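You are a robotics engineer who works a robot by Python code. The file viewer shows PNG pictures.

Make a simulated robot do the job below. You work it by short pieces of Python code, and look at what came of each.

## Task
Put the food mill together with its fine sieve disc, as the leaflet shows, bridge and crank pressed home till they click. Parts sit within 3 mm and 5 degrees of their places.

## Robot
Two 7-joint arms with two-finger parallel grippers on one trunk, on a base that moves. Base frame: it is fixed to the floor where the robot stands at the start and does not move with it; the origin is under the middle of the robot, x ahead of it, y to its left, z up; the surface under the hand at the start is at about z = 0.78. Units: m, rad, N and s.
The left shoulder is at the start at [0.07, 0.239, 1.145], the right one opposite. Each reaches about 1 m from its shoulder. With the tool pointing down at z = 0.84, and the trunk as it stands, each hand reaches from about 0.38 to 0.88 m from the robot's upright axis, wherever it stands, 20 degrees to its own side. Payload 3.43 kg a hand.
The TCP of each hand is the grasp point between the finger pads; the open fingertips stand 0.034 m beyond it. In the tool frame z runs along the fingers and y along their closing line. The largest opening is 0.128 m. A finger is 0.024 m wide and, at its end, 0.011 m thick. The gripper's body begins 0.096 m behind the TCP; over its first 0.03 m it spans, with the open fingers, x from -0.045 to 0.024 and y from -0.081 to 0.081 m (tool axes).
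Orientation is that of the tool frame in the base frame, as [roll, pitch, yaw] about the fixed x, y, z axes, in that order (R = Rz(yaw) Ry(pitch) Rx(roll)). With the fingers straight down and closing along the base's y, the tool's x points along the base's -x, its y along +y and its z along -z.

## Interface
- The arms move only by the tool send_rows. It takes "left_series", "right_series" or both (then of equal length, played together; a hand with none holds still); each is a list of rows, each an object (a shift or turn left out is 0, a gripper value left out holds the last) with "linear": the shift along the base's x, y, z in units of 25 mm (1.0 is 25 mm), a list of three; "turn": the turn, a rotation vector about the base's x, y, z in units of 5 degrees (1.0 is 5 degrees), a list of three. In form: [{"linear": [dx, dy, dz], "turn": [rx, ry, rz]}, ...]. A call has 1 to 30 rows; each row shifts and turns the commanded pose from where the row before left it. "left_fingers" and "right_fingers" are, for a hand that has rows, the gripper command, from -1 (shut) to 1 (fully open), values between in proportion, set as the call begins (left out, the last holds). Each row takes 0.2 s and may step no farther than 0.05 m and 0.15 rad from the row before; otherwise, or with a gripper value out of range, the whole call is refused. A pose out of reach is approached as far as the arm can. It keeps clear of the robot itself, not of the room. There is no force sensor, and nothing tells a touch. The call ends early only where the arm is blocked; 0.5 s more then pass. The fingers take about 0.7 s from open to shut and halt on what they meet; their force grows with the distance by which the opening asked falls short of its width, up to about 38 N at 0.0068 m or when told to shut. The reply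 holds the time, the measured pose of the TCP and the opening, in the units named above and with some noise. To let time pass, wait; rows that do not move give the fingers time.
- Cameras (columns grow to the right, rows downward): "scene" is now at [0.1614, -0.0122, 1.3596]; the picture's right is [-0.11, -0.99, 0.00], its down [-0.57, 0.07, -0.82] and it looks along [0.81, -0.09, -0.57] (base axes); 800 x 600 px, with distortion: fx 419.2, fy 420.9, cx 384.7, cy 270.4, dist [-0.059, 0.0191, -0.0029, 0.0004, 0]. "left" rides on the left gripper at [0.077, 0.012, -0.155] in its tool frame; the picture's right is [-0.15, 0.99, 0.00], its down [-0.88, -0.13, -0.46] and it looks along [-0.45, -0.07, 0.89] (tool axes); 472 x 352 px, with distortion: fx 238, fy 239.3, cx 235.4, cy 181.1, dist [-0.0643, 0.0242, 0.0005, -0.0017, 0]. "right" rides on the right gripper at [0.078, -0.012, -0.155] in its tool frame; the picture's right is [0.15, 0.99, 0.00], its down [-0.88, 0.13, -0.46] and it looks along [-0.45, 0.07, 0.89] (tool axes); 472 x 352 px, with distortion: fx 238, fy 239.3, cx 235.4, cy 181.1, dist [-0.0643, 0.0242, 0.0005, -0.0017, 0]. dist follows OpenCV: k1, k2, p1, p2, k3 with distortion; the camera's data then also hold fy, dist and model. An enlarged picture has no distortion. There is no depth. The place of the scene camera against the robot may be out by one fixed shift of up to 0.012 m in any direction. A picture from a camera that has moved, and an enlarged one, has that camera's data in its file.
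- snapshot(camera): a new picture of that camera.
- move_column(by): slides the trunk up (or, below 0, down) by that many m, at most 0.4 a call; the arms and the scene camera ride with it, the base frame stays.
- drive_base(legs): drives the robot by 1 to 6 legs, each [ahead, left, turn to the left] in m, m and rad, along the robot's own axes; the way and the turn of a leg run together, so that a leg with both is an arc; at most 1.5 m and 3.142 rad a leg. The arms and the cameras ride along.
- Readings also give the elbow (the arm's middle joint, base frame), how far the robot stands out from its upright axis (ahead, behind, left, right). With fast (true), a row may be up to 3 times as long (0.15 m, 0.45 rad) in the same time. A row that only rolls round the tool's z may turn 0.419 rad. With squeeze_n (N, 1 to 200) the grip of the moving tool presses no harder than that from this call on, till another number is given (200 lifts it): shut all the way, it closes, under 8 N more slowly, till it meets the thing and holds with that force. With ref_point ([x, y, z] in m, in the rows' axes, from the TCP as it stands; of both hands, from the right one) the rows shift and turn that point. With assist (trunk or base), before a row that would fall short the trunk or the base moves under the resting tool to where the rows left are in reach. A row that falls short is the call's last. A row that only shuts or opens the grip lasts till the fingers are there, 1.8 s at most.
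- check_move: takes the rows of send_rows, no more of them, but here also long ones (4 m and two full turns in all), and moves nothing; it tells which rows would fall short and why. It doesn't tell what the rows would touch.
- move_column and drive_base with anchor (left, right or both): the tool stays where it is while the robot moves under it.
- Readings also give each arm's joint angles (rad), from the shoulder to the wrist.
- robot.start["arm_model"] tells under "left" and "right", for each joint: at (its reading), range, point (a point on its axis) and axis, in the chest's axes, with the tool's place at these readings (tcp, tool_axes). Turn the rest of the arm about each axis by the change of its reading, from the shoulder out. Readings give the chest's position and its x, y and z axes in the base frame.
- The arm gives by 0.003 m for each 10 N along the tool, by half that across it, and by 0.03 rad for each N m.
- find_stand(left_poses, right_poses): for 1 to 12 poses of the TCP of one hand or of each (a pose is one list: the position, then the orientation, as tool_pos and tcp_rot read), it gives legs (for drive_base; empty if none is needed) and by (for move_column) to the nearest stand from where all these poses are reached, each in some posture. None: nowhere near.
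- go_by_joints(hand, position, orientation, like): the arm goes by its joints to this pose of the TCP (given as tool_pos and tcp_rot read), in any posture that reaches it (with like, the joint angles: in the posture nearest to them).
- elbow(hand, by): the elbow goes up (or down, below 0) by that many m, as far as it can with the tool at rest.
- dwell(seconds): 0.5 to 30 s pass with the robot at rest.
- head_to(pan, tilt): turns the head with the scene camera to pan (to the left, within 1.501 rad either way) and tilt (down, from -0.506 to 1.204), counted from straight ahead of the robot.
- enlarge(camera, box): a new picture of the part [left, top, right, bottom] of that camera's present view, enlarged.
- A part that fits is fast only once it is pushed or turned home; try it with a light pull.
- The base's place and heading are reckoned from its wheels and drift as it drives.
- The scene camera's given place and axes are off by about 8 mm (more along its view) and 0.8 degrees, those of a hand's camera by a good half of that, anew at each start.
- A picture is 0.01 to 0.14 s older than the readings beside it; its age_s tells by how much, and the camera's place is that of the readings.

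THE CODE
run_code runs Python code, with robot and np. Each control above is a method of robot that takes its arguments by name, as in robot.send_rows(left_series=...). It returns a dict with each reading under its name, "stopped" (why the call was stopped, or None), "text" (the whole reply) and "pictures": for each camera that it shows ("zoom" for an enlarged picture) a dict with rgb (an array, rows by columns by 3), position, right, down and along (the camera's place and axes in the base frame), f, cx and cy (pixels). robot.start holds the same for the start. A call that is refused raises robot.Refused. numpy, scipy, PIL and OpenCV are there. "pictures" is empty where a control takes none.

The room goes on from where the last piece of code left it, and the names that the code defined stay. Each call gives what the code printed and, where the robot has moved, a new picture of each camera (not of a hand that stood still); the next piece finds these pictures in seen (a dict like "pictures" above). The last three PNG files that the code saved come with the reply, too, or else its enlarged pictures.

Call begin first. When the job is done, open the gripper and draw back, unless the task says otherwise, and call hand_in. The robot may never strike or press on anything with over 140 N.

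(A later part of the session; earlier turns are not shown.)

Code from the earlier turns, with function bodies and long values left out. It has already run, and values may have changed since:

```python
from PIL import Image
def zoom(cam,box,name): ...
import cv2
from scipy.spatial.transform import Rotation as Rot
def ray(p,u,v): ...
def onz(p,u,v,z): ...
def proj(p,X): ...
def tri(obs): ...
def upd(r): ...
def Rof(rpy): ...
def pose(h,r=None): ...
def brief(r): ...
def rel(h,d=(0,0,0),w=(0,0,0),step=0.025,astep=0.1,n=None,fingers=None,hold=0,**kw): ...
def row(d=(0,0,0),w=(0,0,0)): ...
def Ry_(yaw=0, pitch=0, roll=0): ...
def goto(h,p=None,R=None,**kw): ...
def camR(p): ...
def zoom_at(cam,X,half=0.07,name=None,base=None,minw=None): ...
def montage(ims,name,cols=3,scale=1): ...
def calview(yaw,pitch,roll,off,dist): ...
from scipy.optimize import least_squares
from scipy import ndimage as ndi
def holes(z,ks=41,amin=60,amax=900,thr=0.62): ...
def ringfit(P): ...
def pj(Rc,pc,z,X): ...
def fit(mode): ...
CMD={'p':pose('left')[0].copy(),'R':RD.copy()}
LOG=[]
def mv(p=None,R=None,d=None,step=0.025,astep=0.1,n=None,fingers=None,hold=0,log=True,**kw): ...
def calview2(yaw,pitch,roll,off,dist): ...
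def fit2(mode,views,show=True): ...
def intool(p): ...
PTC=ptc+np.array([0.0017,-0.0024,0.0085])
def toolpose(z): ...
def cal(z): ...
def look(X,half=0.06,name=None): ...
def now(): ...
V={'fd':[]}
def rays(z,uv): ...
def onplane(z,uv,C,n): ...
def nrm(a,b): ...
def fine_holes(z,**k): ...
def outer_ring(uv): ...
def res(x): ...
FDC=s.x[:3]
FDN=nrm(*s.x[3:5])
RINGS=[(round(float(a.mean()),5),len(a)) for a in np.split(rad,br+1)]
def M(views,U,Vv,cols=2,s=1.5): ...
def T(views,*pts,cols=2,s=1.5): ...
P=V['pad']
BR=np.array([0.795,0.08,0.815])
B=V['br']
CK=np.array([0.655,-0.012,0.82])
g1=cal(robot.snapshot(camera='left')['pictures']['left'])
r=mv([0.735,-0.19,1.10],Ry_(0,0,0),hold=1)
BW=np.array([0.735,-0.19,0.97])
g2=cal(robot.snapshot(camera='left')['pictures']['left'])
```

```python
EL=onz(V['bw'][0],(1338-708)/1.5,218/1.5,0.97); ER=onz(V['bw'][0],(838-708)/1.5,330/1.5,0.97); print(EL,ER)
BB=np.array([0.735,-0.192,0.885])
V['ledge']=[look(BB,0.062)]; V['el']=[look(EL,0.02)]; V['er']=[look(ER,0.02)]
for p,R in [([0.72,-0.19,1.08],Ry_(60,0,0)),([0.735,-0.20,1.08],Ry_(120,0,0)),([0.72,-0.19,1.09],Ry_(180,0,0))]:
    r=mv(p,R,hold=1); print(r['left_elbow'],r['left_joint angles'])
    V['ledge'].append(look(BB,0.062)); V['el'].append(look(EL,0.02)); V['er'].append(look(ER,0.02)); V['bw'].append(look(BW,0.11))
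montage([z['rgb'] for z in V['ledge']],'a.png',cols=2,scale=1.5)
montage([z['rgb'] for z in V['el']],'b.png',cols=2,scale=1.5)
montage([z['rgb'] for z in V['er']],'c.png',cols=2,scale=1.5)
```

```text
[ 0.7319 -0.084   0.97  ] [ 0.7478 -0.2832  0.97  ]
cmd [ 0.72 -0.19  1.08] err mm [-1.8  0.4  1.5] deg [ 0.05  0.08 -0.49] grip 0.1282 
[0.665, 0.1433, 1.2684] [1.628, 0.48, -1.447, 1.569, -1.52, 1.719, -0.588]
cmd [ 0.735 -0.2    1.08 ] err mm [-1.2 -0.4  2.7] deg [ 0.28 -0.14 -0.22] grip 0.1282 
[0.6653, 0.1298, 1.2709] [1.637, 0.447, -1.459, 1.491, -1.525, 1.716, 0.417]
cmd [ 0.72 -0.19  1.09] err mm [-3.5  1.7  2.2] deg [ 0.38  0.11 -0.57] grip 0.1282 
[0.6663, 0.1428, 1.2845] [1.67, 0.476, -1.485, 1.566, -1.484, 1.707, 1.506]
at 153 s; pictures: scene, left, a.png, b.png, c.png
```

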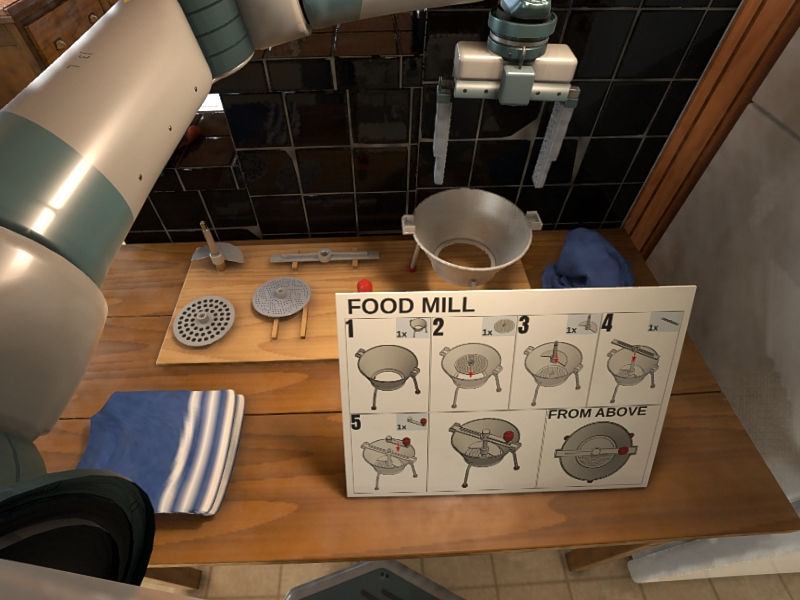

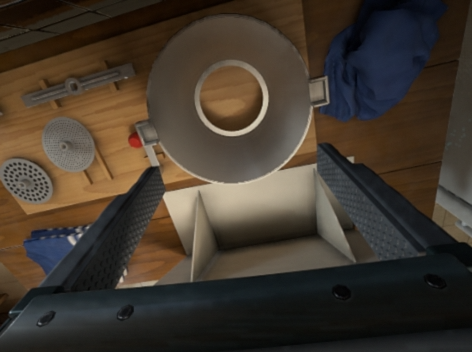

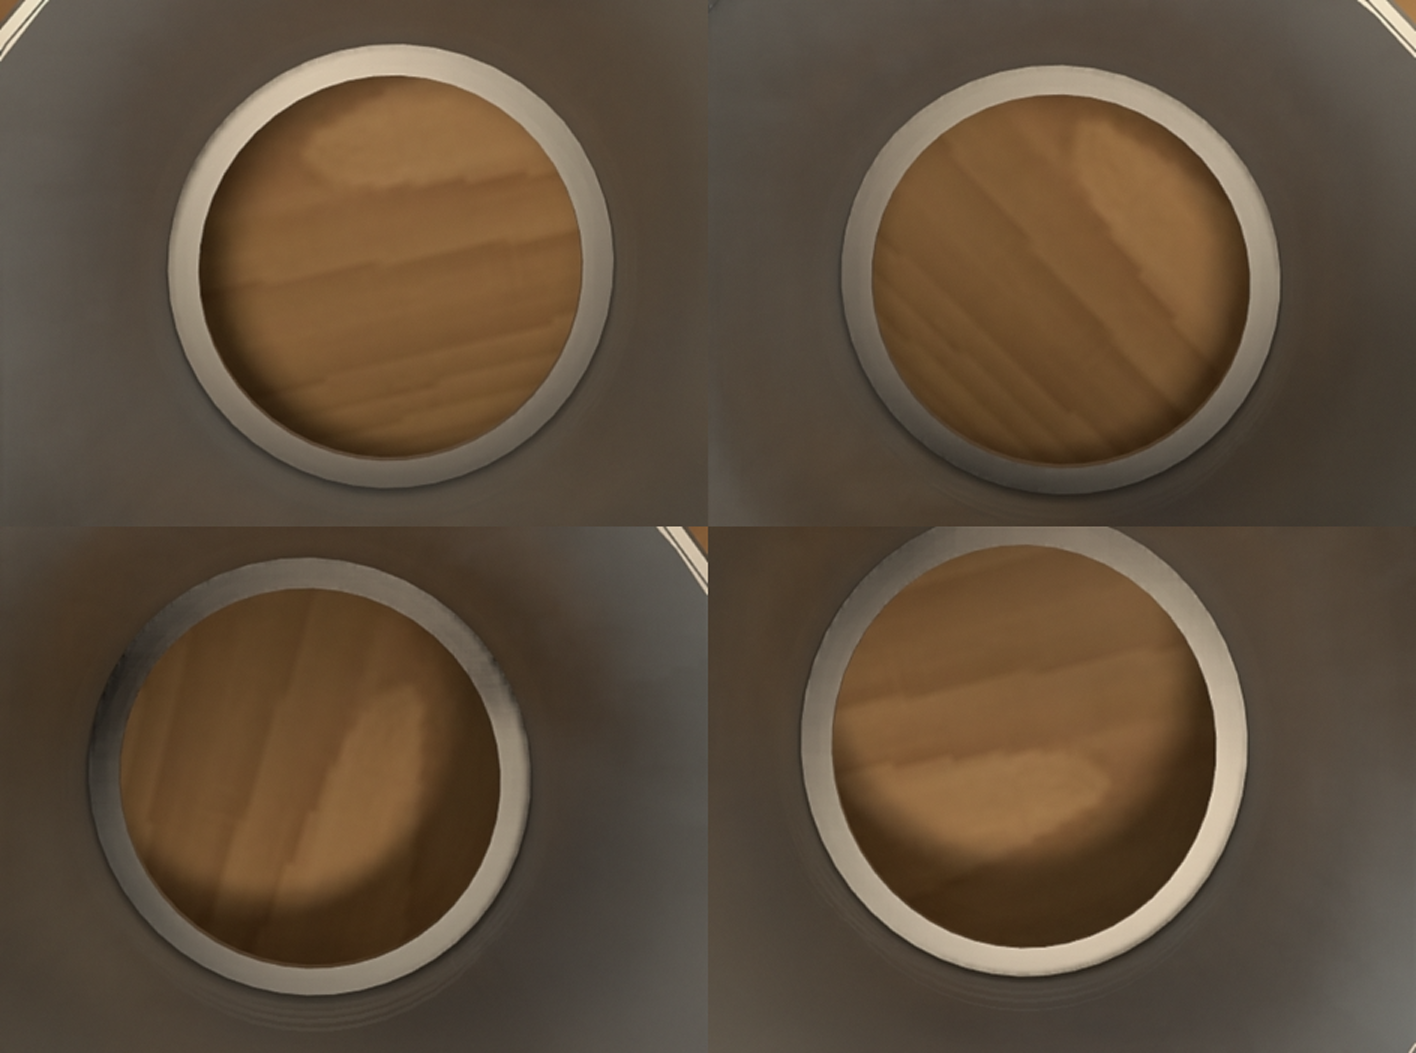

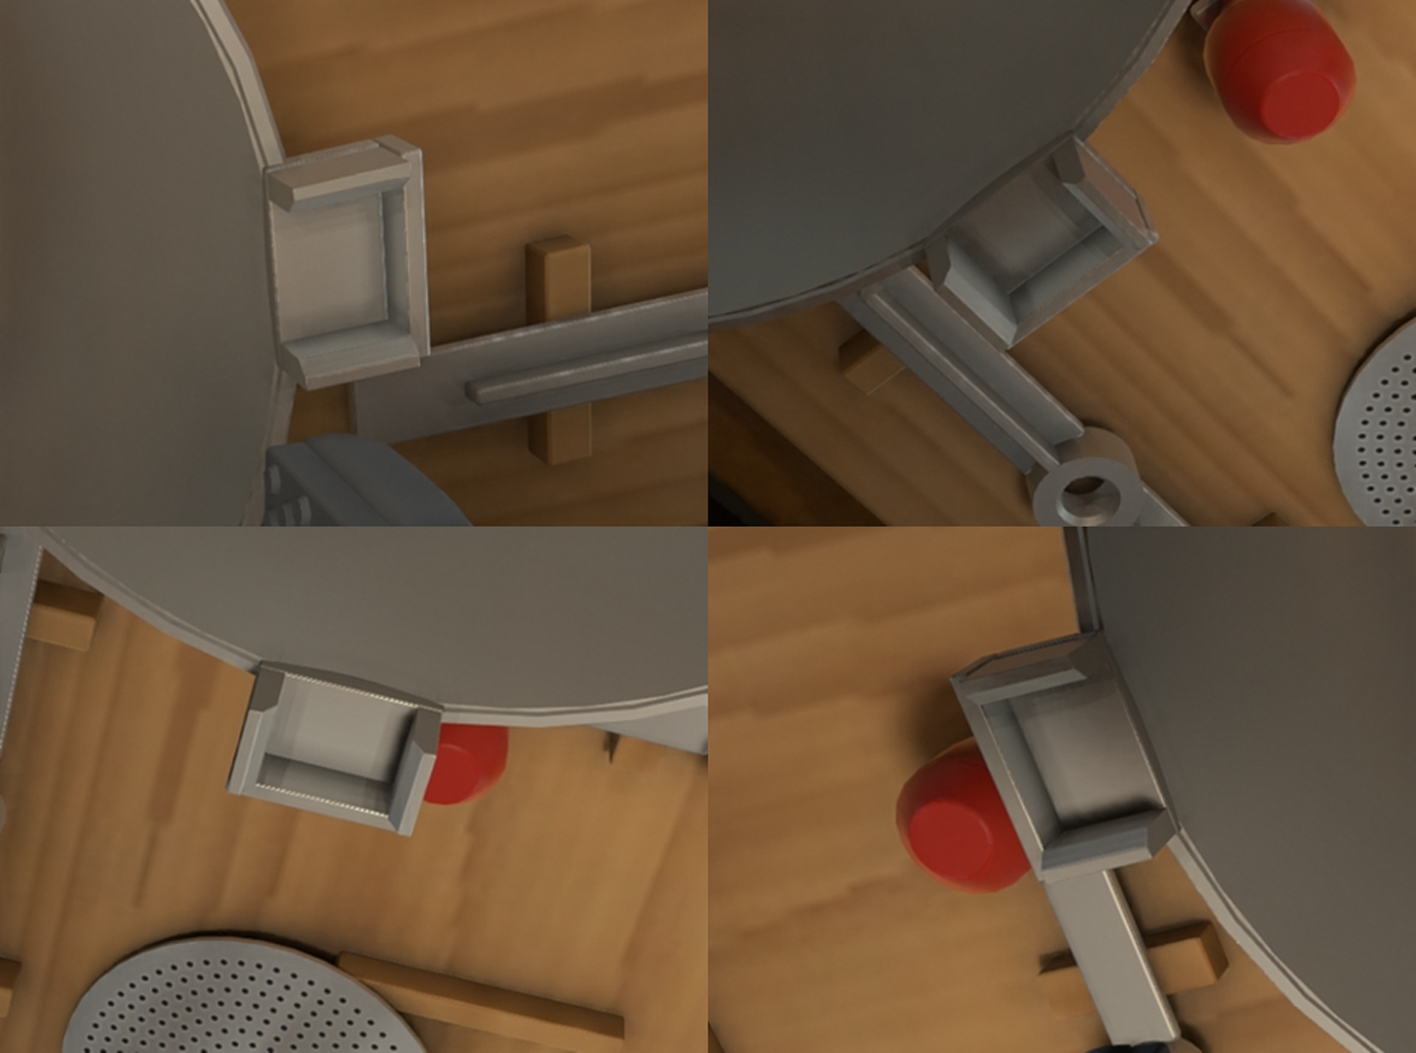

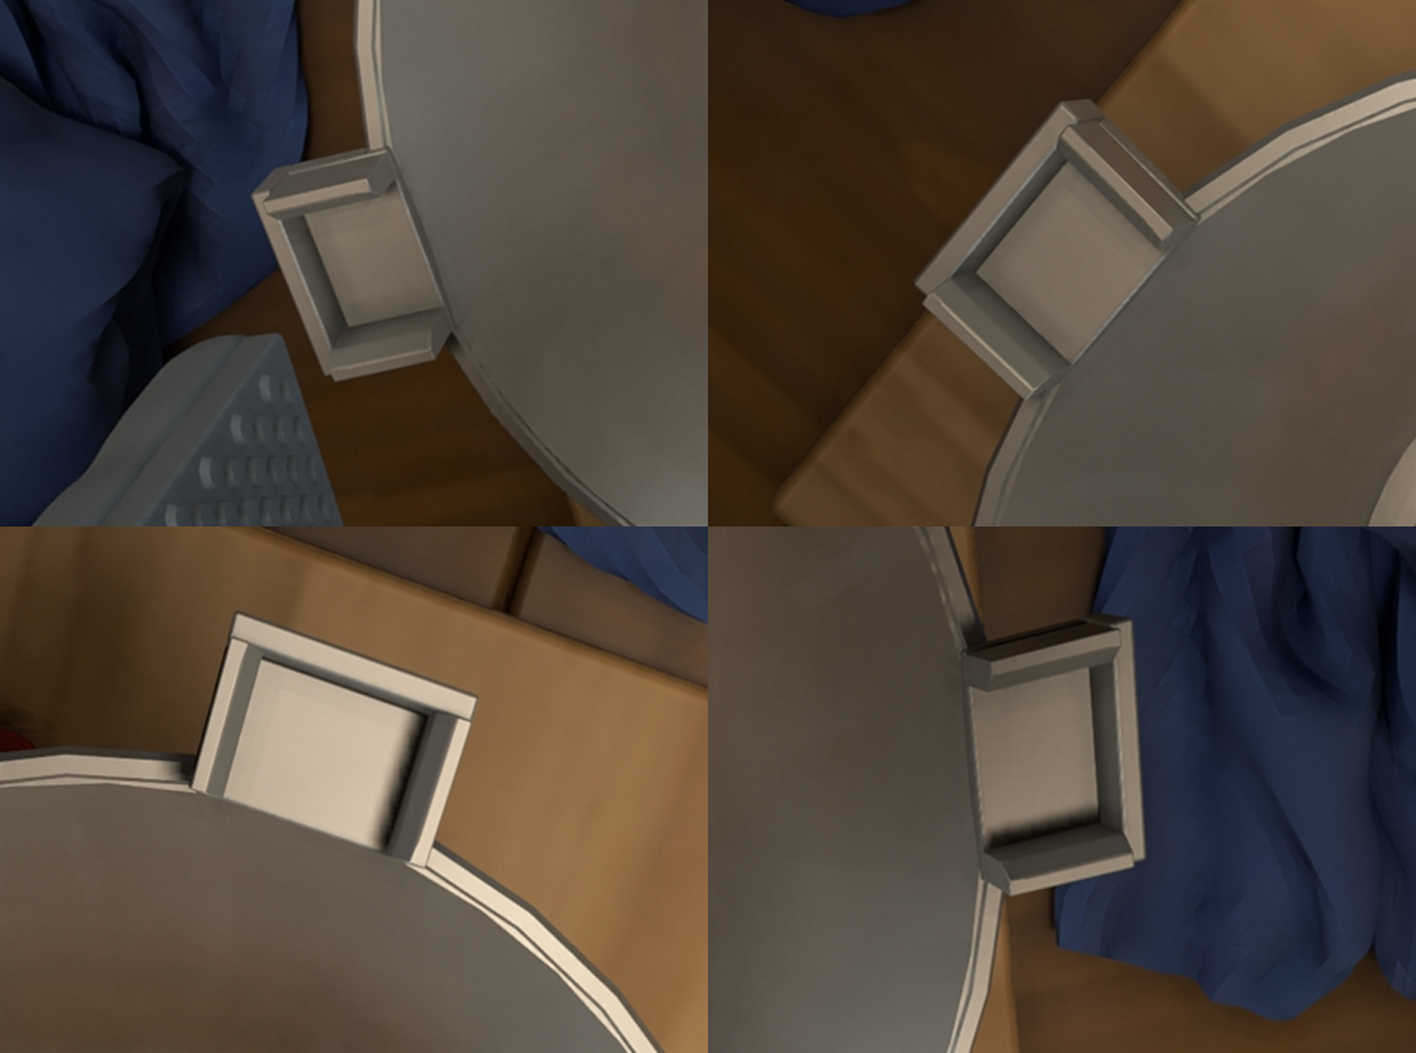

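```python
def circ3(C,r,n=(0,0,1),N=72,a0=0,a1=360):
    n=np.array(n,float); e1=np.cross([0,1,0],n); e1/=np.linalg.norm(e1); e2=np.cross(n,e1)
    a=np.radians(np.linspace(a0,a1,N,endpoint=False)); return np.array(C)+r*(np.outer(np.cos(a),e1)+np.outer(np.sin(a),e2))
def edge_pts(z,C,r,w=0.002,n=(0,0,1),N=90,chan=None,sign=0,a0=0,a1=360):
    img=z['rgb'].astype(np.float32)
    g=img.mean(2) if chan is None else chan(img)
    g=cv2.GaussianBlur(g,(0,0),0.8); rs=np.linspace(r-w,r+w,61)
    UV=np.array([proj(z,circ3(C,q,n,N,a0,a1)) for q in rs])
    I=ndi.map_coordinates(g,[UV[...,1],UV[...,0]],order=1,cval=np.nan)
    G=np.gradient(I,axis=0); G=np.abs(G) if sign==0 else G*sign
    out=[];st=[]
    for j in range(N):
        if np.isnan(G[:,j]).any(): continue
        gg=ndi.gaussian_filter1d(G[:,j],1.5); k=gg.argmax()
        if k<2 or k>58: continue
        out.append(UV[k,j]); st.append(gg[k])
    return np.array(out),np.array(st)
def fitcirc(uv,z,C,n=(0,0,1)):
    n=np.array(n,float); Pp=onplane(z,uv,np.array(C),n)
    e1=np.cross([0,1,0],n); e1/=np.linalg.norm(e1); e2=np.cross(n,e1)
    Q=np.c_[(Pp-C)@e1,(Pp-C)@e2]
    s=least_squares(lambda x:(np.linalg.norm(Q-x[:2],axis=1)-x[2])*1000,[0,0,np.linalg.norm(Q,axis=1).mean()],loss='cauchy',f_scale=0.15,x_scale=0.001)
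    return np.array(C)+s.x[0]*e1+s.x[1]*e2,s.x[2],np.median(np.abs(s.fun))
L=V['ledge']
c0,e=T(L,(391,267),(1061,280),(309,777),(1025,746)); print(c0,e)
obs=[]
for z,(u,v) in zip(L,[(391,267),(1061-708,280),(309,777-526.5),(1025-708,746-526.5)]):
    C=onz(z,u/1.5,v/1.5,c0[2]); r0=np.linalg.norm(onz(z,(u+191)/1.5,v/1.5,c0[2])-C)
    uv,st=edge_pts(z,C,r0,0.003,chan=lambda i:i[...,2],sign=1); Ci,ri,e=fitcirc(uv,z,C)
    uv,st=edge_pts(z,Ci,ri+0.0075,0.002,sign=-1); Co,ro,e2=fitcirc(uv,z,Ci)
    print(Ci,ri,e,Co,ro,e2); obs.append((z,*proj(z,Ci)[0]))
LC,e=tri(obs); print(LC,e)
E=V['el']; F=V['er']
print('L outer top near',T(E,(421,151),(1158,237),(412,835),(1044,878)))
print('L outer top far',T(E,(429,354),(228,791),(951,679)))
print('L floor near-out',T(E,(1104,226),(1055,842)))
print('L floor far-out',T(E,(388,321),(1012,293),(266,755)))
print('L floor inner near',T(E,(1045,166),(411,708)))
print('R outer top near',T(F,(253,195),(1062,101),(477,697),(1143,859)))
print('R outer top far',T(F,(916,285),(236,612),(1131,619)))
print('R floor far-out',T(F,(347,325),(976,274)))
print('R floor near-out',T(F,(1066,164),(1098,818)))
```

```text
[ 0.7436 -0.1835  0.8525] [0.0003, 0.0, 0.0004, 0.0005]
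[ 0.7464 -0.1839  0.8525] 0.049842499873157683 0.03182881080220079 [ 0.7467 -0.1839  0.8525] 0.05762444957281336 0.10874390219313412
[ 0.7458 -0.1812  0.8525] 0.049829363987415574 0.05177343738475143 [ 0.7459 -0.181   0.8525] 0.0576089462980135 0.1159149496137539
[ 0.7428 -0.1805  0.8525] 0.049823156691777636 0.04562072751084986 [ 0.7426 -0.1801  0.8525] 0.057440652858228525 0.097299621853595
[ 0.7404 -0.183   0.8525] 0.04973611749305212 0.044166743049051105 [ 0.7402 -0.183   0.8525] 0.057665841990147064 0.04880910910801811
[ 0.743  -0.1838  0.8667] [0.0001, 0.0001, 0.0006, 0.0006]
L outer top near (array([ 0.7193, -0.0729,  0.9625]), [0.0008, 0.0001, 0.0002, 0.0006])
L outer top far (array([ 0.7486, -0.0703,  0.9626]), [0.0005, 0.0005, 0.0005])
L floor near-out (array([ 0.7243, -0.0777,  0.9615]), [0.0013, 0.0013])
L floor far-out (array([ 0.7449, -0.0732,  0.9544]), [0.0007, 0.0005, 0.0003])
L floor inner near (array([ 0.7266, -0.0912,  0.9565]), [0.0006, 0.0006])
R outer top near (array([ 0.737 , -0.2975,  0.9621]), [0.0002, 0.0003, 0.0007, 0.0008])
R outer top far (array([ 0.7665, -0.295 ,  0.962 ]), [0.0001, 0.0007, 0.0006])
R floor far-out (array([ 0.7613, -0.2918,  0.9568]), [0.0001, 0.0001])
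R floor near-out (array([ 0.7422, -0.2925,  0.9592]), [0.0005, 0.0005])
at 153 s; pictures: none, as the robot has not moved
```

```python
BC=np.array([0.7429,-0.1839,0.8667])
def recentre(k=4):
    off=np.mean([t-p for p,R,t,Rm in LOG[-k:]],0); offR=Rot.from_matrix(np.array([Rm@R.T for p,R,t,Rm in LOG[-k:]])).mean().as_matrix()
    CMD['p']=CMD['p']+off; CMD['R']=offR@CMD['R']; LOG.clear(); print('recentred',off,np.degrees(Rot.from_matrix(offR).as_rotvec()))
def fw(w): return float(np.clip(w/0.064-1,-1,1))
def Ralign(n,yaw):
    n=np.array(n,float)/np.linalg.norm(n); ax=np.cross([0,0,1],n); a=np.arcsin(np.linalg.norm(ax))
    return (Rot.from_rotvec(ax/np.linalg.norm(ax)*a).as_matrix() if a>1e-6 else np.eye(3))@Ry_(yaw)
recentre(6)
mv([0.70,-0.02,1.09],Ry_(180),hold=1)
V['ck'].append(look(CK,0.06))
mv([0.70,0.10,1.09],Ry_(90),hold=1)
V['ck'].append(look(CK,0.06))
mv([0.71,0.15,1.02],Ry_(0),fingers=fw(0.05))
RF=Ralign(FDN,0)
r=mv(FDC+FDN*0.062,RF,hold=2)
z=look(FDC,0.062,'b.png')
RR=np.array([a for a,n in RINGS[1:]])
def disc_fit(z,C0,n0,amax=200):
    # z: a picture in any frame; fits hole rings of known radii
    uv=holes(z,ks=17,amin=6,amax=amax,thr=0.7); n0=np.array(n0,float)
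    e1=np.cross([0,1,0],n0); e1/=np.linalg.norm(e1); e2=np.cross(n0,e1)
    def un(x): n=n0+x[3]*e1+x[4]*e2; return x[:3],n/np.linalg.norm(n)
    def f(x):
        C,n=un(x); rad=np.linalg.norm(onplane(z,uv,C,n)-C,axis=1); d=rad[:,None]-RR[None]
        return d[np.arange(len(d)),np.abs(d).argmin(1)]*1000
    best=None
    for dx in (-0.003,0,0.003):
        for dy in (-0.003,0,0.003):
            s=least_squares(f,np.r_[C0+dx*e1+dy*e2,0,0],loss='cauchy',f_scale=0.3,x_scale=[1e-3]*3+[1e-2]*2)
            if best is None or s.cost<best.cost: best=s
    s=least_squares(f,best.x,loss='cauchy',f_scale=0.05,x_scale=[1e-3]*3+[1e-2]*2)
    C,n=un(s.x); print('disc fit: holes',len(uv),'inliers',(np.abs(s.fun)<0.15).sum(),'median mm',np.median(np.abs(s.fun)).round(3))
    return C,n
Ct,nt=disc_fit(intool(z),z['R'].T@(FDC-z['t']),z['R'].T@FDN); print(Ct,nt,z['t']+z['R']@Ct,z['R']@nt)
montage([q['rgb'] for q in V['ck']],'a.png',cols=2,scale=1.5)
```

```text
recentred [-0.0021  0.0001  0.0022] [ 0.1233  0.1036 -0.3361]
cmd [ 0.7  -0.02  1.09] err mm [-1.5  3.9  0.3] deg [-0.03 -0.06 -0.11] grip 0.1282 
cmd [0.7  0.1  1.09] err mm [-1.1 -0.8  0. ] deg [-0.29  0.26  0.22] grip 0.1282 
cmd [0.71 0.15 1.02] err mm [-1.7  1.2 -2. ] deg [-0.02  0.4   0.21] grip 0.0499 
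cmd [0.7125 0.1507 0.8653] err mm [-2.9  0.4 -1.2] deg [-0.1   0.23  0.16] grip 0.0499 
disc fit: holes 278 inliers 35 median mm 1.101
[ 0.0486  0.0259 -0.0634] [-0.6418  0.2388 -0.7287] [0.672  0.1776 0.9335] [0.75   0.25   0.6123]
at 165 s; pictures: scene, left, b.png, a.png
```

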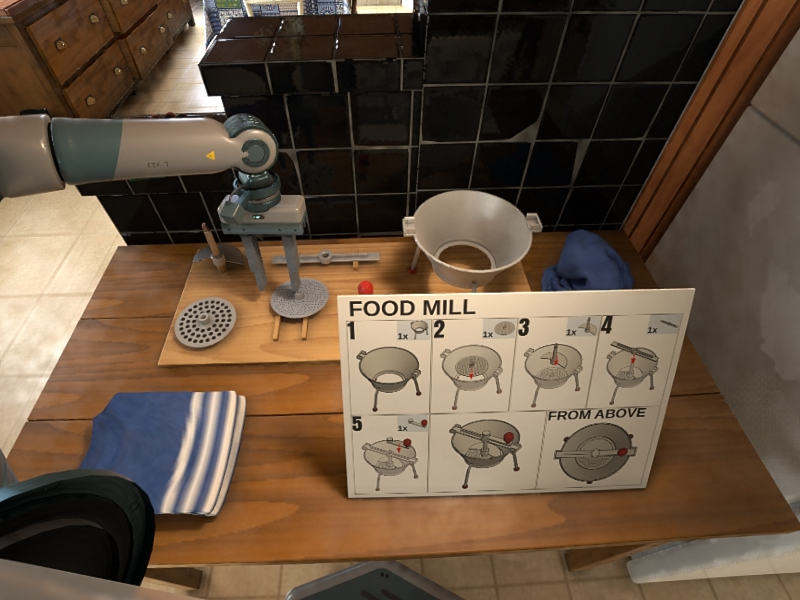

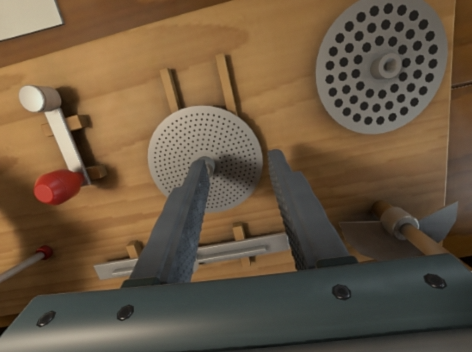

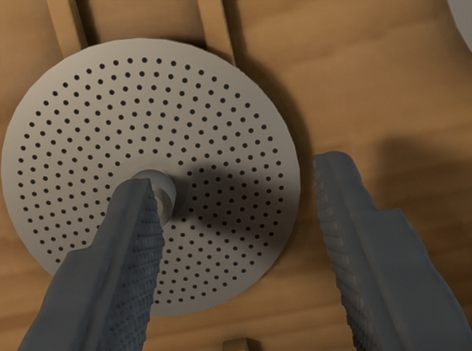

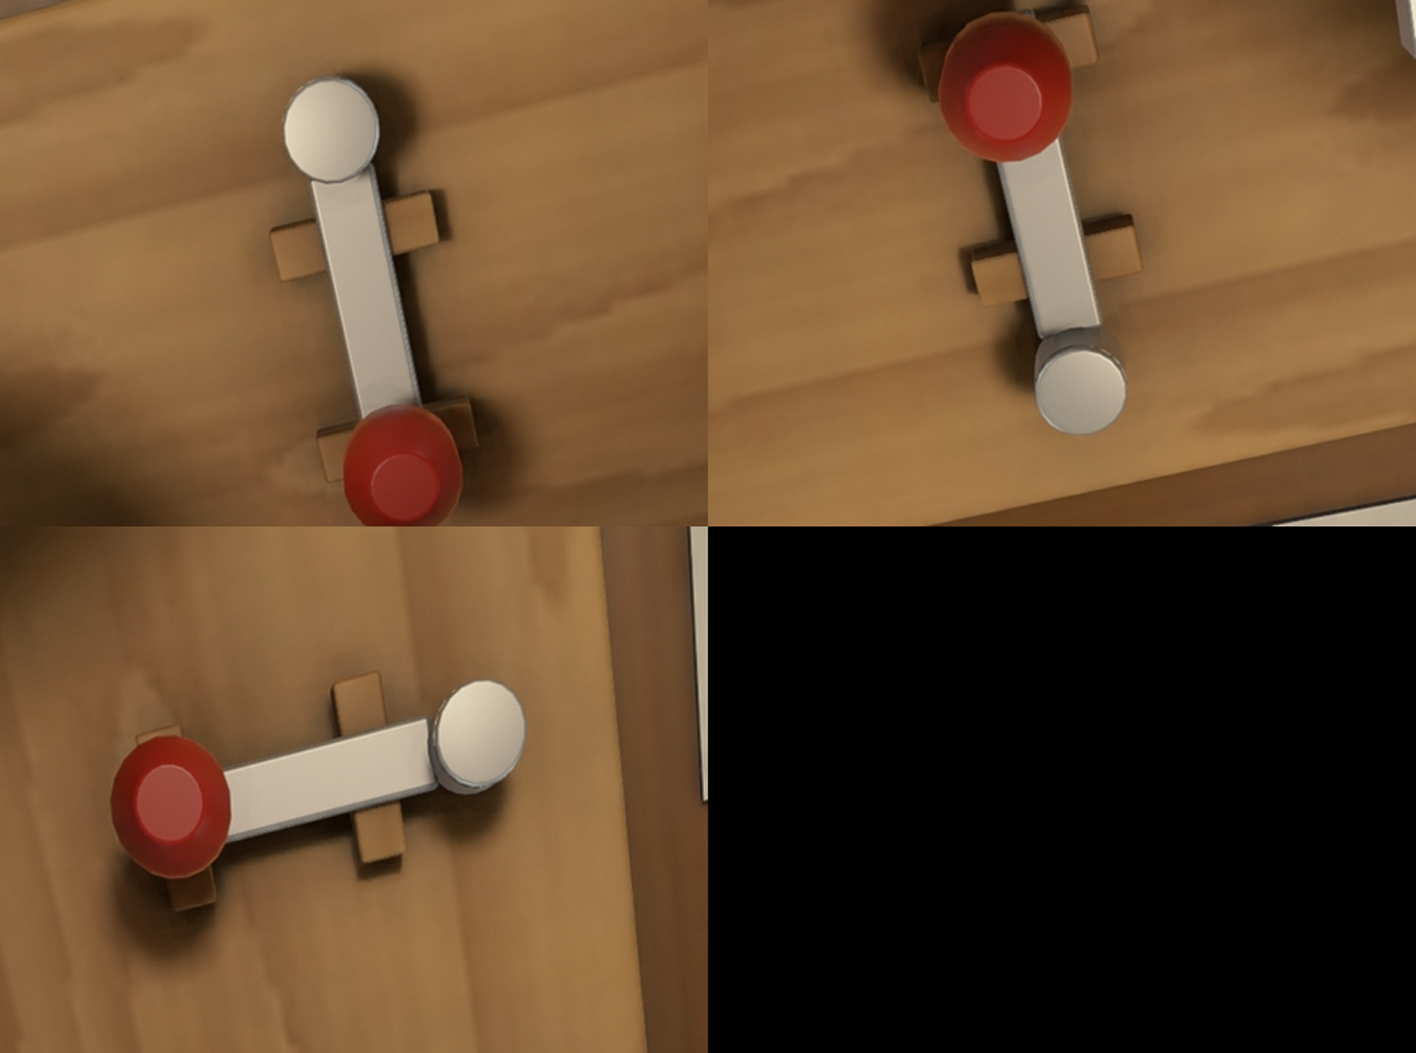

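```python
zold=z
r=mv(FDC+FDN*0.12,RF,hold=2,fingers=fw(0.09))
G=np.array([0.70,0.12,0.805])
za=look(G,0.07)
r=upd(robot.dwell(seconds=3))
zb=look(G,0.07)
zs=zoom('scene',[250,235,390,345],'b.png')
montage([za['rgb'],zb['rgb']],'a.png',cols=2,scale=1.5)
for q in (zold,za,zb):
    a,h=outer_ring(holes(q,ks=17,amin=6,amax=200,thr=0.7))
    Pp=np.array([onz(q,u,v,0.804) for u,v in h]); c=(Pp.max(0)+Pp.min(0))/2
    print(c,disc_fit(q,c,FDN))
```

```text
cmd [0.7217 0.1514 0.9225] err mm [-1.7  0.3 -2.4] deg [-0.1   0.23  0.16] grip 0.09 
b.png (602, 800, 3)
disc fit: holes 278 inliers 277 median mm 0.028
[0.7027 0.1185 0.804 ] (array([0.7043, 0.1186, 0.8038]), array([0.1565, 0.0109, 0.9876]))
disc fit: holes 326 inliers 321 median mm 0.031
[0.7046 0.1186 0.804 ] (array([0.7058, 0.1188, 0.8044]), array([0.1565, 0.0115, 0.9876]))
disc fit: holes 323 inliers 319 median mm 0.03
[0.7046 0.1186 0.804 ] (array([0.7058, 0.1187, 0.8044]), array([0.1567, 0.0119, 0.9876]))
at 169 s; pictures: scene, left, b.png, a.png
```

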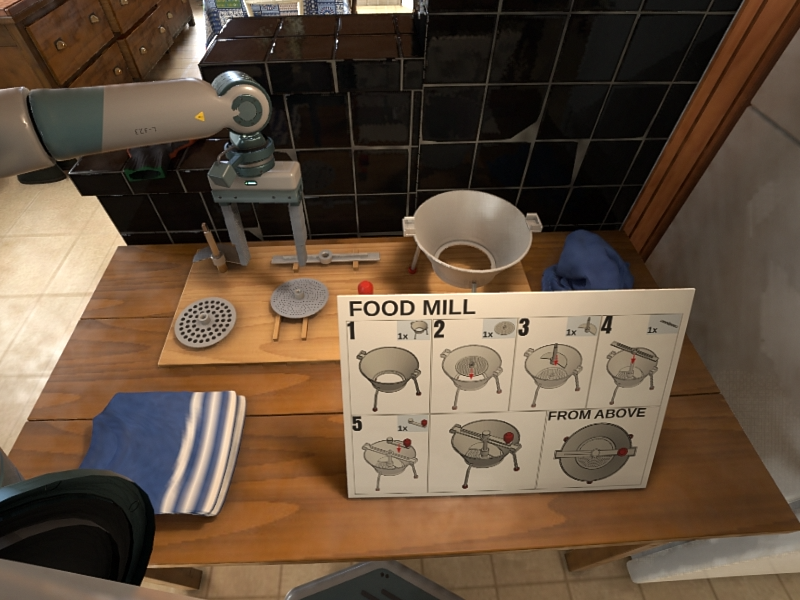

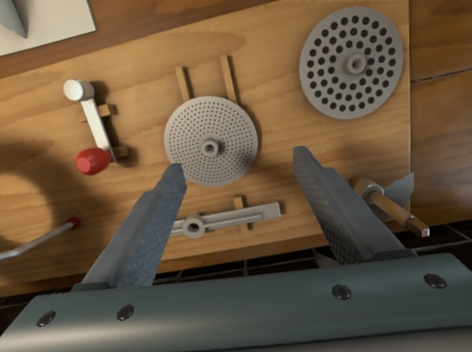

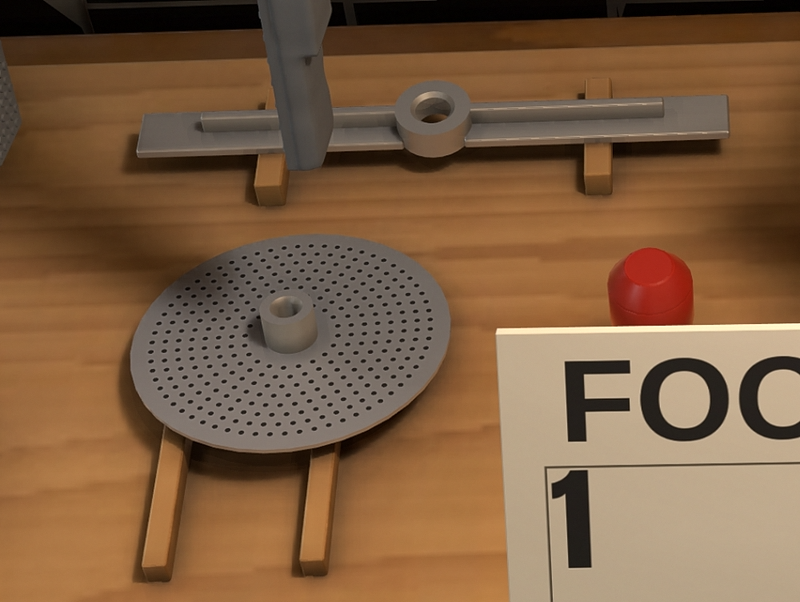

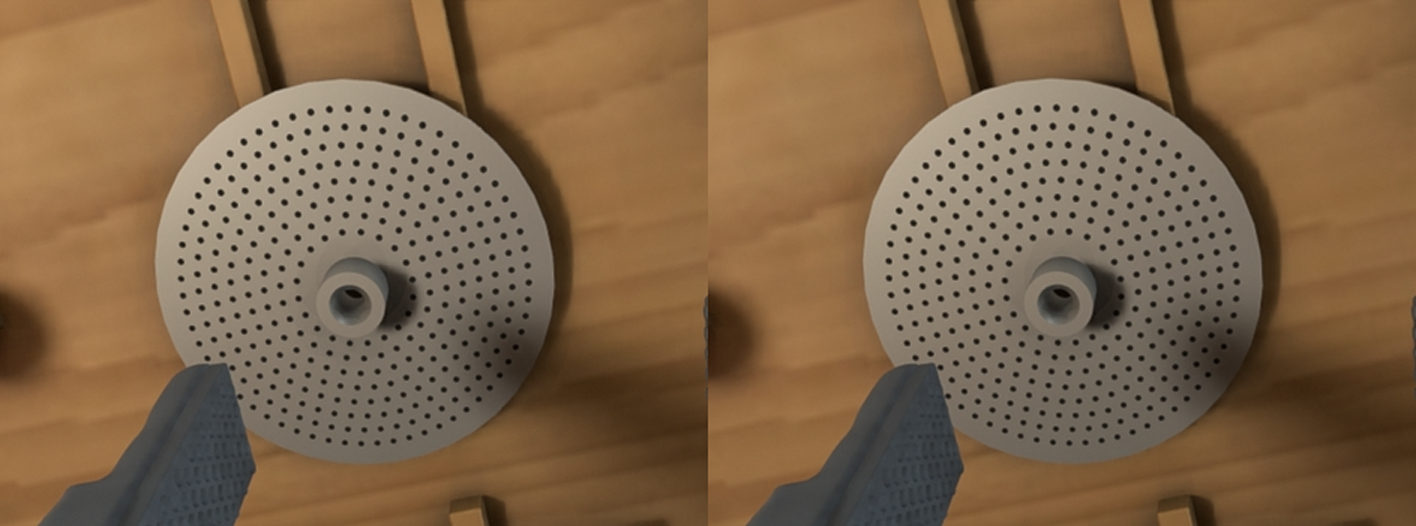

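```python
FDC=np.array([0.7053,0.1187,0.8042]); FDN=np.array([0.1565,0.0115,0.9876]); RF=Ralign(FDN,0)
mv(FDC+FDN*0.10+[0.002,0,0],RF,fingers=fw(0.05))
r=mv(FDC+FDN*0.062+[0.002,0,0.001],RF,hold=2,step=0.012)
def disc_tool(C0=None,name='b.png',n0=(0,0,-1)):
    t,R=now()
    if C0 is None: C0=R.T@(FDC-t)
    z=look(t+R@C0,0.06,name)
    Ct,nt=disc_fit(intool(z),np.array(C0),n0,amax=260); print('in tool',Ct,nt,'world',z['t']+z['R']@Ct,z['R']@nt)
    return Ct,nt,z
Ct,nt,z=disc_tool()
```

```text
cmd [0.723  0.1198 0.903 ] err mm [-2.3 -1.9 -1.6] deg [-0.11  0.45  0.16] grip 0.0498 
cmd [0.717  0.1194 0.8664] err mm [-1.6 -0.8 -0.3] deg [-0.11  0.39  0.1 ] grip 0.0498 
disc fit: holes 285 inliers 278 median mm 0.027
in tool [-0.0002  0.0001  0.0631] [ 0.0058 -0.0009 -1.    ] world [0.705  0.1179 0.8039] [0.1572 0.0128 0.9875]
at 171 s; pictures: scene, left, b.png
```

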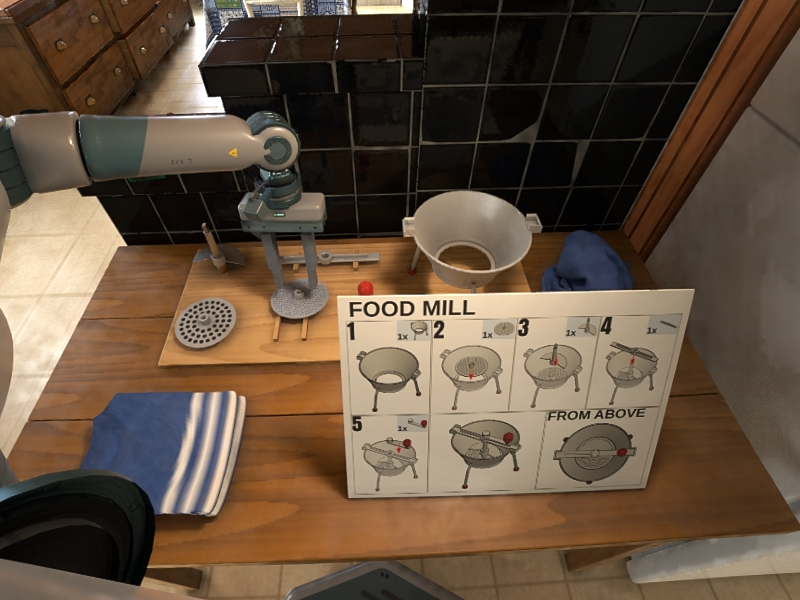

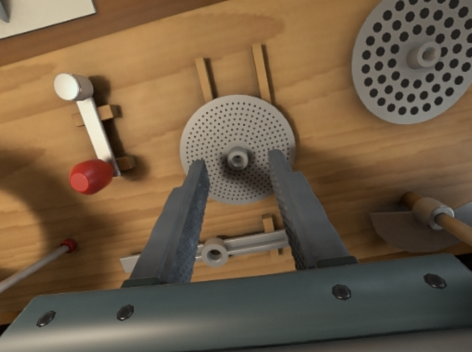

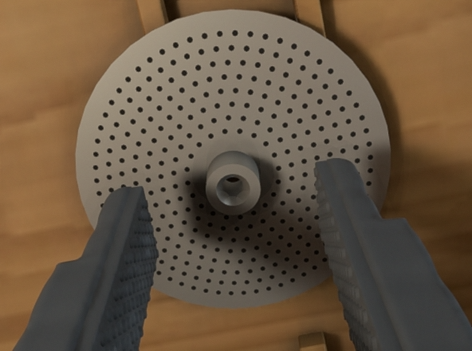

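```python
def tmove(v,**k):
    return mv(d=CMD['R']@np.array(v,float),**k)
tmove([0,0,0.022],step=0.005,hold=2,fingers=fw(0.035))
Ct,nt,z=disc_tool()
tmove([Ct[0],Ct[1],Ct[2]-0.0362],step=0.002,hold=2)
Ct,nt,z=disc_tool()
zs=zoom('scene',[250,255,350,330],'a.png')
```

```text
cmd [0.7136 0.1192 0.8447] err mm [ 0.1  0.2 -1.1] deg [-0.11  0.39  0.1 ] grip 0.0348 
disc fit: holes 240 inliers 236 median mm 0.027
in tool [0.0009 0.0003 0.0406] [ 0.0074 -0.0021 -1.    ] world [0.7055 0.1194 0.8038] [0.1563 0.0112 0.9876]
cmd [0.712  0.1194 0.8405] err mm [-0.3 -1.5 -1.1] deg [-0.11  0.39  0.1 ] grip 0.0348 
disc fit: holes 240 inliers 237 median mm 0.026
in tool [ 0.0008 -0.0003  0.0359] [ 0.0072 -0.0018 -1.    ] world [0.705  0.1179 0.8045] [0.1562 0.0118 0.9876]
a.png (602, 800, 3)
at 174 s; pictures: scene, left, b.png, a.png
```

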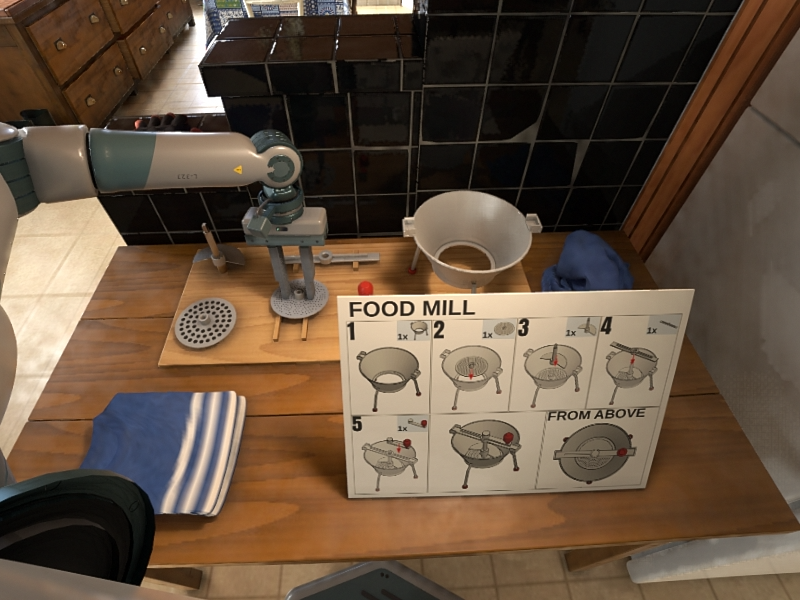

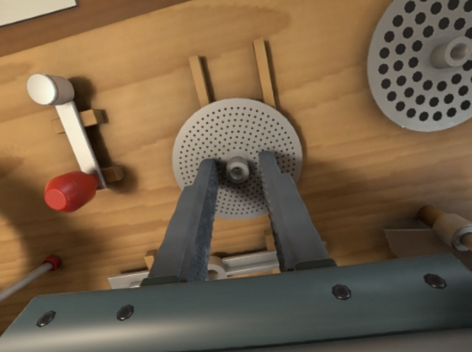

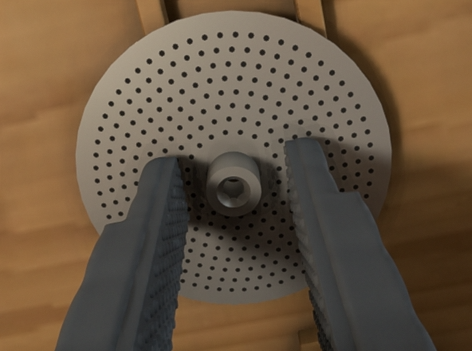

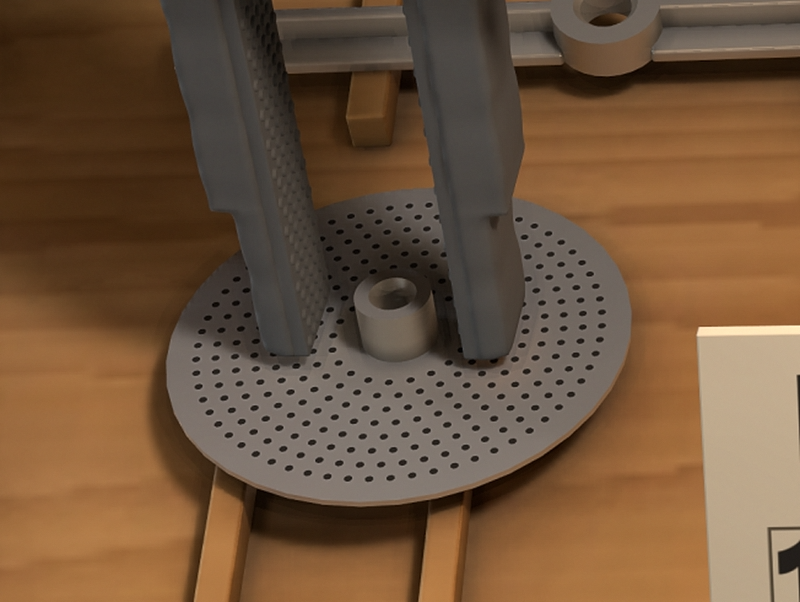

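```python
r=mv(fingers=-1,n=1,squeeze_n=30,hold=5)
Ct,nt,z=disc_tool(Ct)
r=tmove([0,0,-0.03],step=0.006,hold=2)
Ct,nt,z=disc_tool(Ct)
zs=zoom('scene',[250,245,350,320],'a.png')
```

```text
cmd [0.712  0.1194 0.8405] err mm [-1.  -1.7 -1.6] deg [-0.05  0.16  0.15] grip 0.017 
disc fit: holes 228 inliers 221 median mm 0.023
in tool [0.0006 0.0002 0.0358] [ 0.0091 -0.0019 -1.    ] world [0.7045 0.1177 0.8039] [0.1505 0.0109 0.9886]
cmd [0.7167 0.1198 0.8701] err mm [-1.6 -0.4 -0. ] deg [-0.05  0.16  0.15] grip 0.017 
disc fit: holes 233 inliers 222 median mm 0.025
in tool [0.0006 0.0002 0.0358] [ 0.0087 -0.0024 -1.    ] world [0.7088 0.1194 0.8344] [0.1505 0.0095 0.9886]
a.png (602, 800, 3)
at 177 s; pictures: scene, left, b.png, a.png
```

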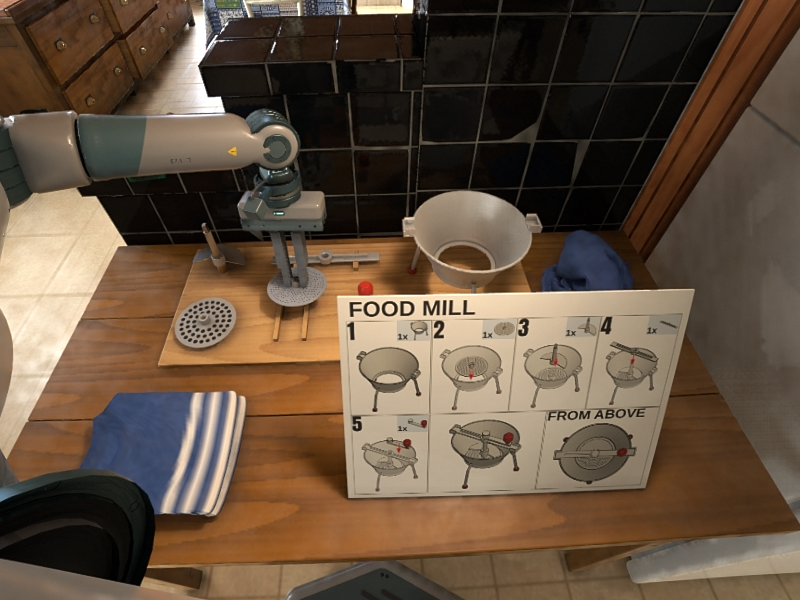

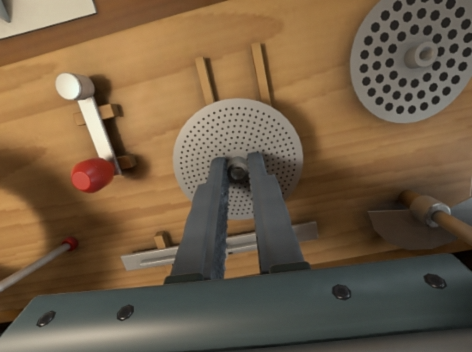

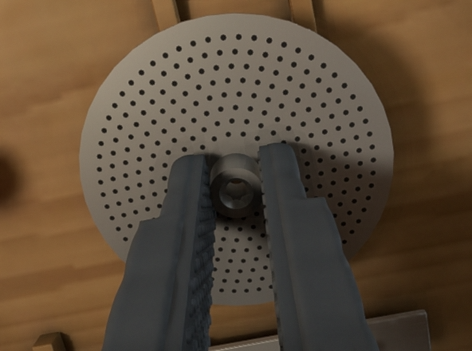

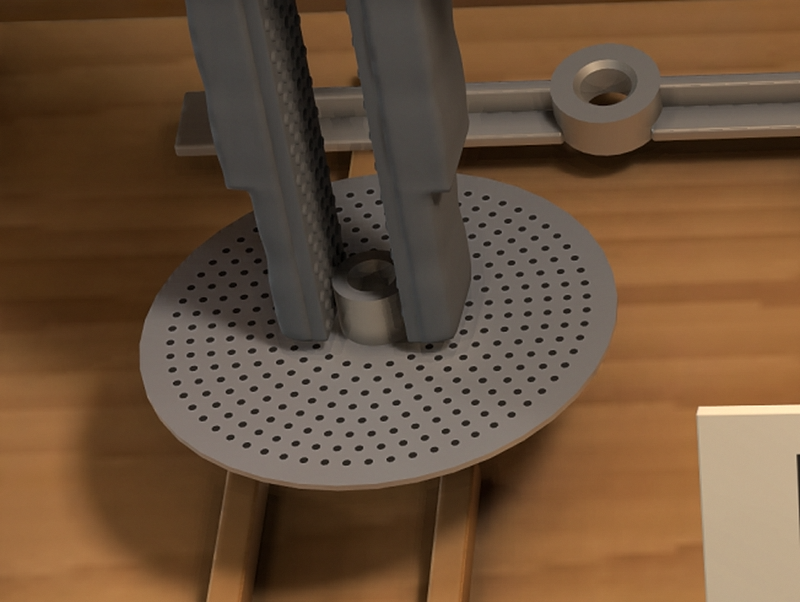

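```python
DT,DN=Ct.copy(),nt.copy()
def Rlevel(n_tool,yaw=0):
    R0=Ry_(yaw); n=R0@n_tool; ax=np.cross(n,[0,0,1]); return Rot.from_rotvec(ax).as_matrix()@R0
RL=Rlevel(DN,0)
mv([0.72,0.12,1.07],RL,step=0.02)
r=mv([BC[0],BC[1],1.07],RL,step=0.02,hold=2); print(r['left_elbow'])
TH=np.radians(4.53); eu=np.array([np.sin(TH),-np.cos(TH),0]); ev=np.array([np.cos(TH),np.sin(TH),0])  # eu: along the bridge to the right, ev: away from robot
def ear_corners(c=BC): return np.array([np.r_[c[:2],0.9623]+a*0.1127*eu+b*0.01475*ev for a in(-1,1) for b in (-1,1)])
def draw(z,pts=(),lines=(),s=1.5,col=(0,255,0)):
    im=cv2.resize(z['rgb'],None,fx=s,fy=s,interpolation=cv2.INTER_CUBIC)
    for P_ in pts:
        for u,v in (proj(z,P_)+0.5)*s-0.5: cv2.circle(im,(int(u*16),int(v*16)),24,col,-1,cv2.LINE_AA,4)
    for L_ in lines:
        uv=(((proj(z,L_)+0.5)*s-0.5)*16).astype(np.int32); cv2.polylines(im,[uv],True,col,1,cv2.LINE_AA,4)
    return im
def bowl_check(name='a.png'):
    ec=ear_corners(); zs=[look(ec[:2].mean(0),0.02),look(ec[2:].mean(0),0.02)]
    montage([draw(q,[ec]) for q in zs],name,cols=2); return zs
bowl_check()
Ct,nt,z=disc_tool(DT)
```

```text
cmd [0.72 0.12 1.07] err mm [-2.6 -0.8  0.6] deg [0.05 0.3  0.15] grip 0.017 
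cmd [ 0.7429 -0.1839  1.07  ] err mm [-2.7 -1.3  0.1] deg [-0.13  0.36  0.15] grip 0.017 
[0.6665, 0.1432, 1.2584]
disc fit: holes 252 inliers 222 median mm 0.023
in tool [0.0006 0.0002 0.0357] [ 0.0082 -0.0029 -1.    ] world [ 0.7381 -0.1854  1.0334] [0.0064 0.0019 1.    ]
at 184 s; pictures: scene, left, a.png, b.png
```

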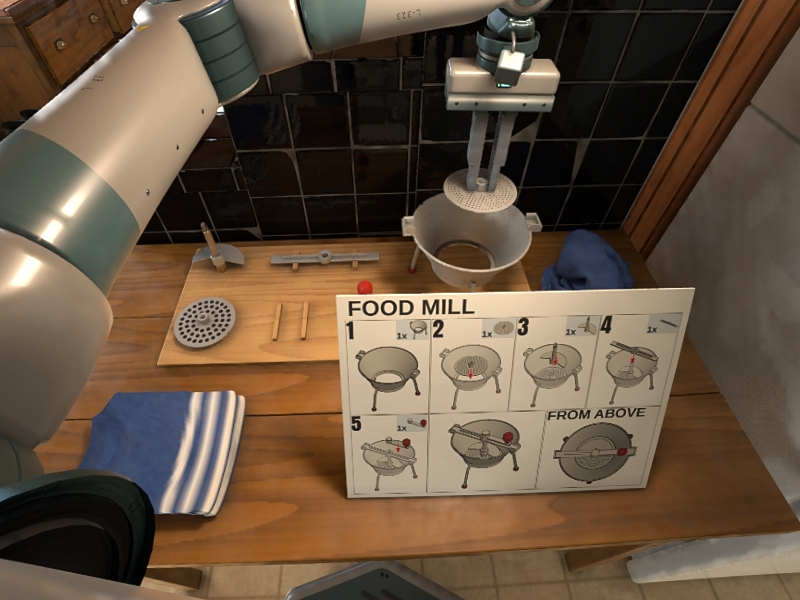

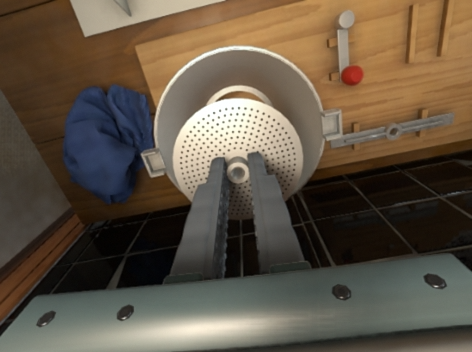

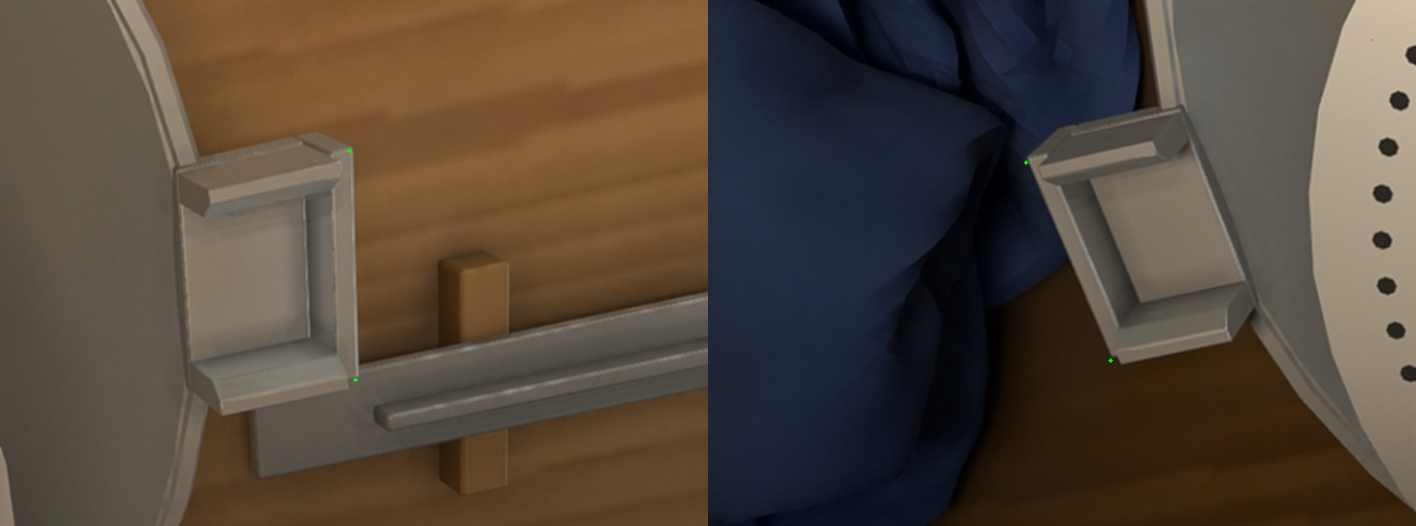

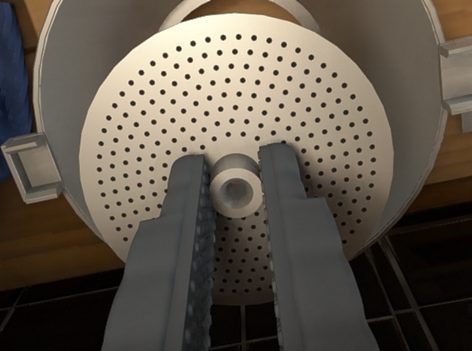

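```python
def place(pt_tool,target,**k):
    t,R=now(); cur=t+R@pt_tool
    r=mv(d=np.array(target)-cur,log=False,**k)
    t,R=now(); cur=t+R@pt_tool; print('point at',cur,'err mm',((cur-target)*1000).round(1),'grip',r['left_grip_width'],'elbow',r['left_elbow'])
    return cur
def trim_rot(Rwant):
    t,R=now(); dR=Rwant@R.T; mv(R=dR@CMD['R'],hold=1,log=False); t,R=now(); print('rot err deg',np.degrees(Rot.from_matrix(R@Rwant.T).as_rotvec()))
trim_rot(RL)
place(DT,np.r_[BC[:2],0.96],step=0.015,hold=1)
place(DT,np.r_[BC[:2],0.905],step=0.012,hold=1)
place(DT,np.r_[BC[:2],0.882],step=0.006,hold=2)
Ct,nt,z=disc_tool(DT)
z=look(np.r_[BC[:2],0.88],0.07)
Image.fromarray(draw(z,lines=[circ3(BC,0.0555)],s=2)).save('b.png')
zs=zoom('scene',[410,190,540,290],'a.png')
```

```text
rot err deg [-0.0456 -0.1388  0.1408]
point at [ 0.744  -0.1841  0.9574] err mm [ 1.1 -0.2 -2.6] grip 0.017 elbow [0.6659, 0.1494, 1.2177]
point at [ 0.7444 -0.1834  0.9066] err mm [1.5 0.5 1.6] grip 0.017 elbow [0.6637, 0.1455, 1.1907]
point at [ 0.7403 -0.1822  0.8817] err mm [-2.6  1.7 -0.3] grip 0.017 elbow [0.6578, 0.149, 1.1773]
disc fit: holes 229 inliers 222 median mm 0.023
in tool [0.0006 0.0002 0.0357] [ 0.0083 -0.0027 -1.    ] world [ 0.7403 -0.1822  0.8817] [-0.0023 -0.0003  1.    ]
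a.png (602, 800, 3)
at 190 s; pictures: scene, left, b.png, a.png
```

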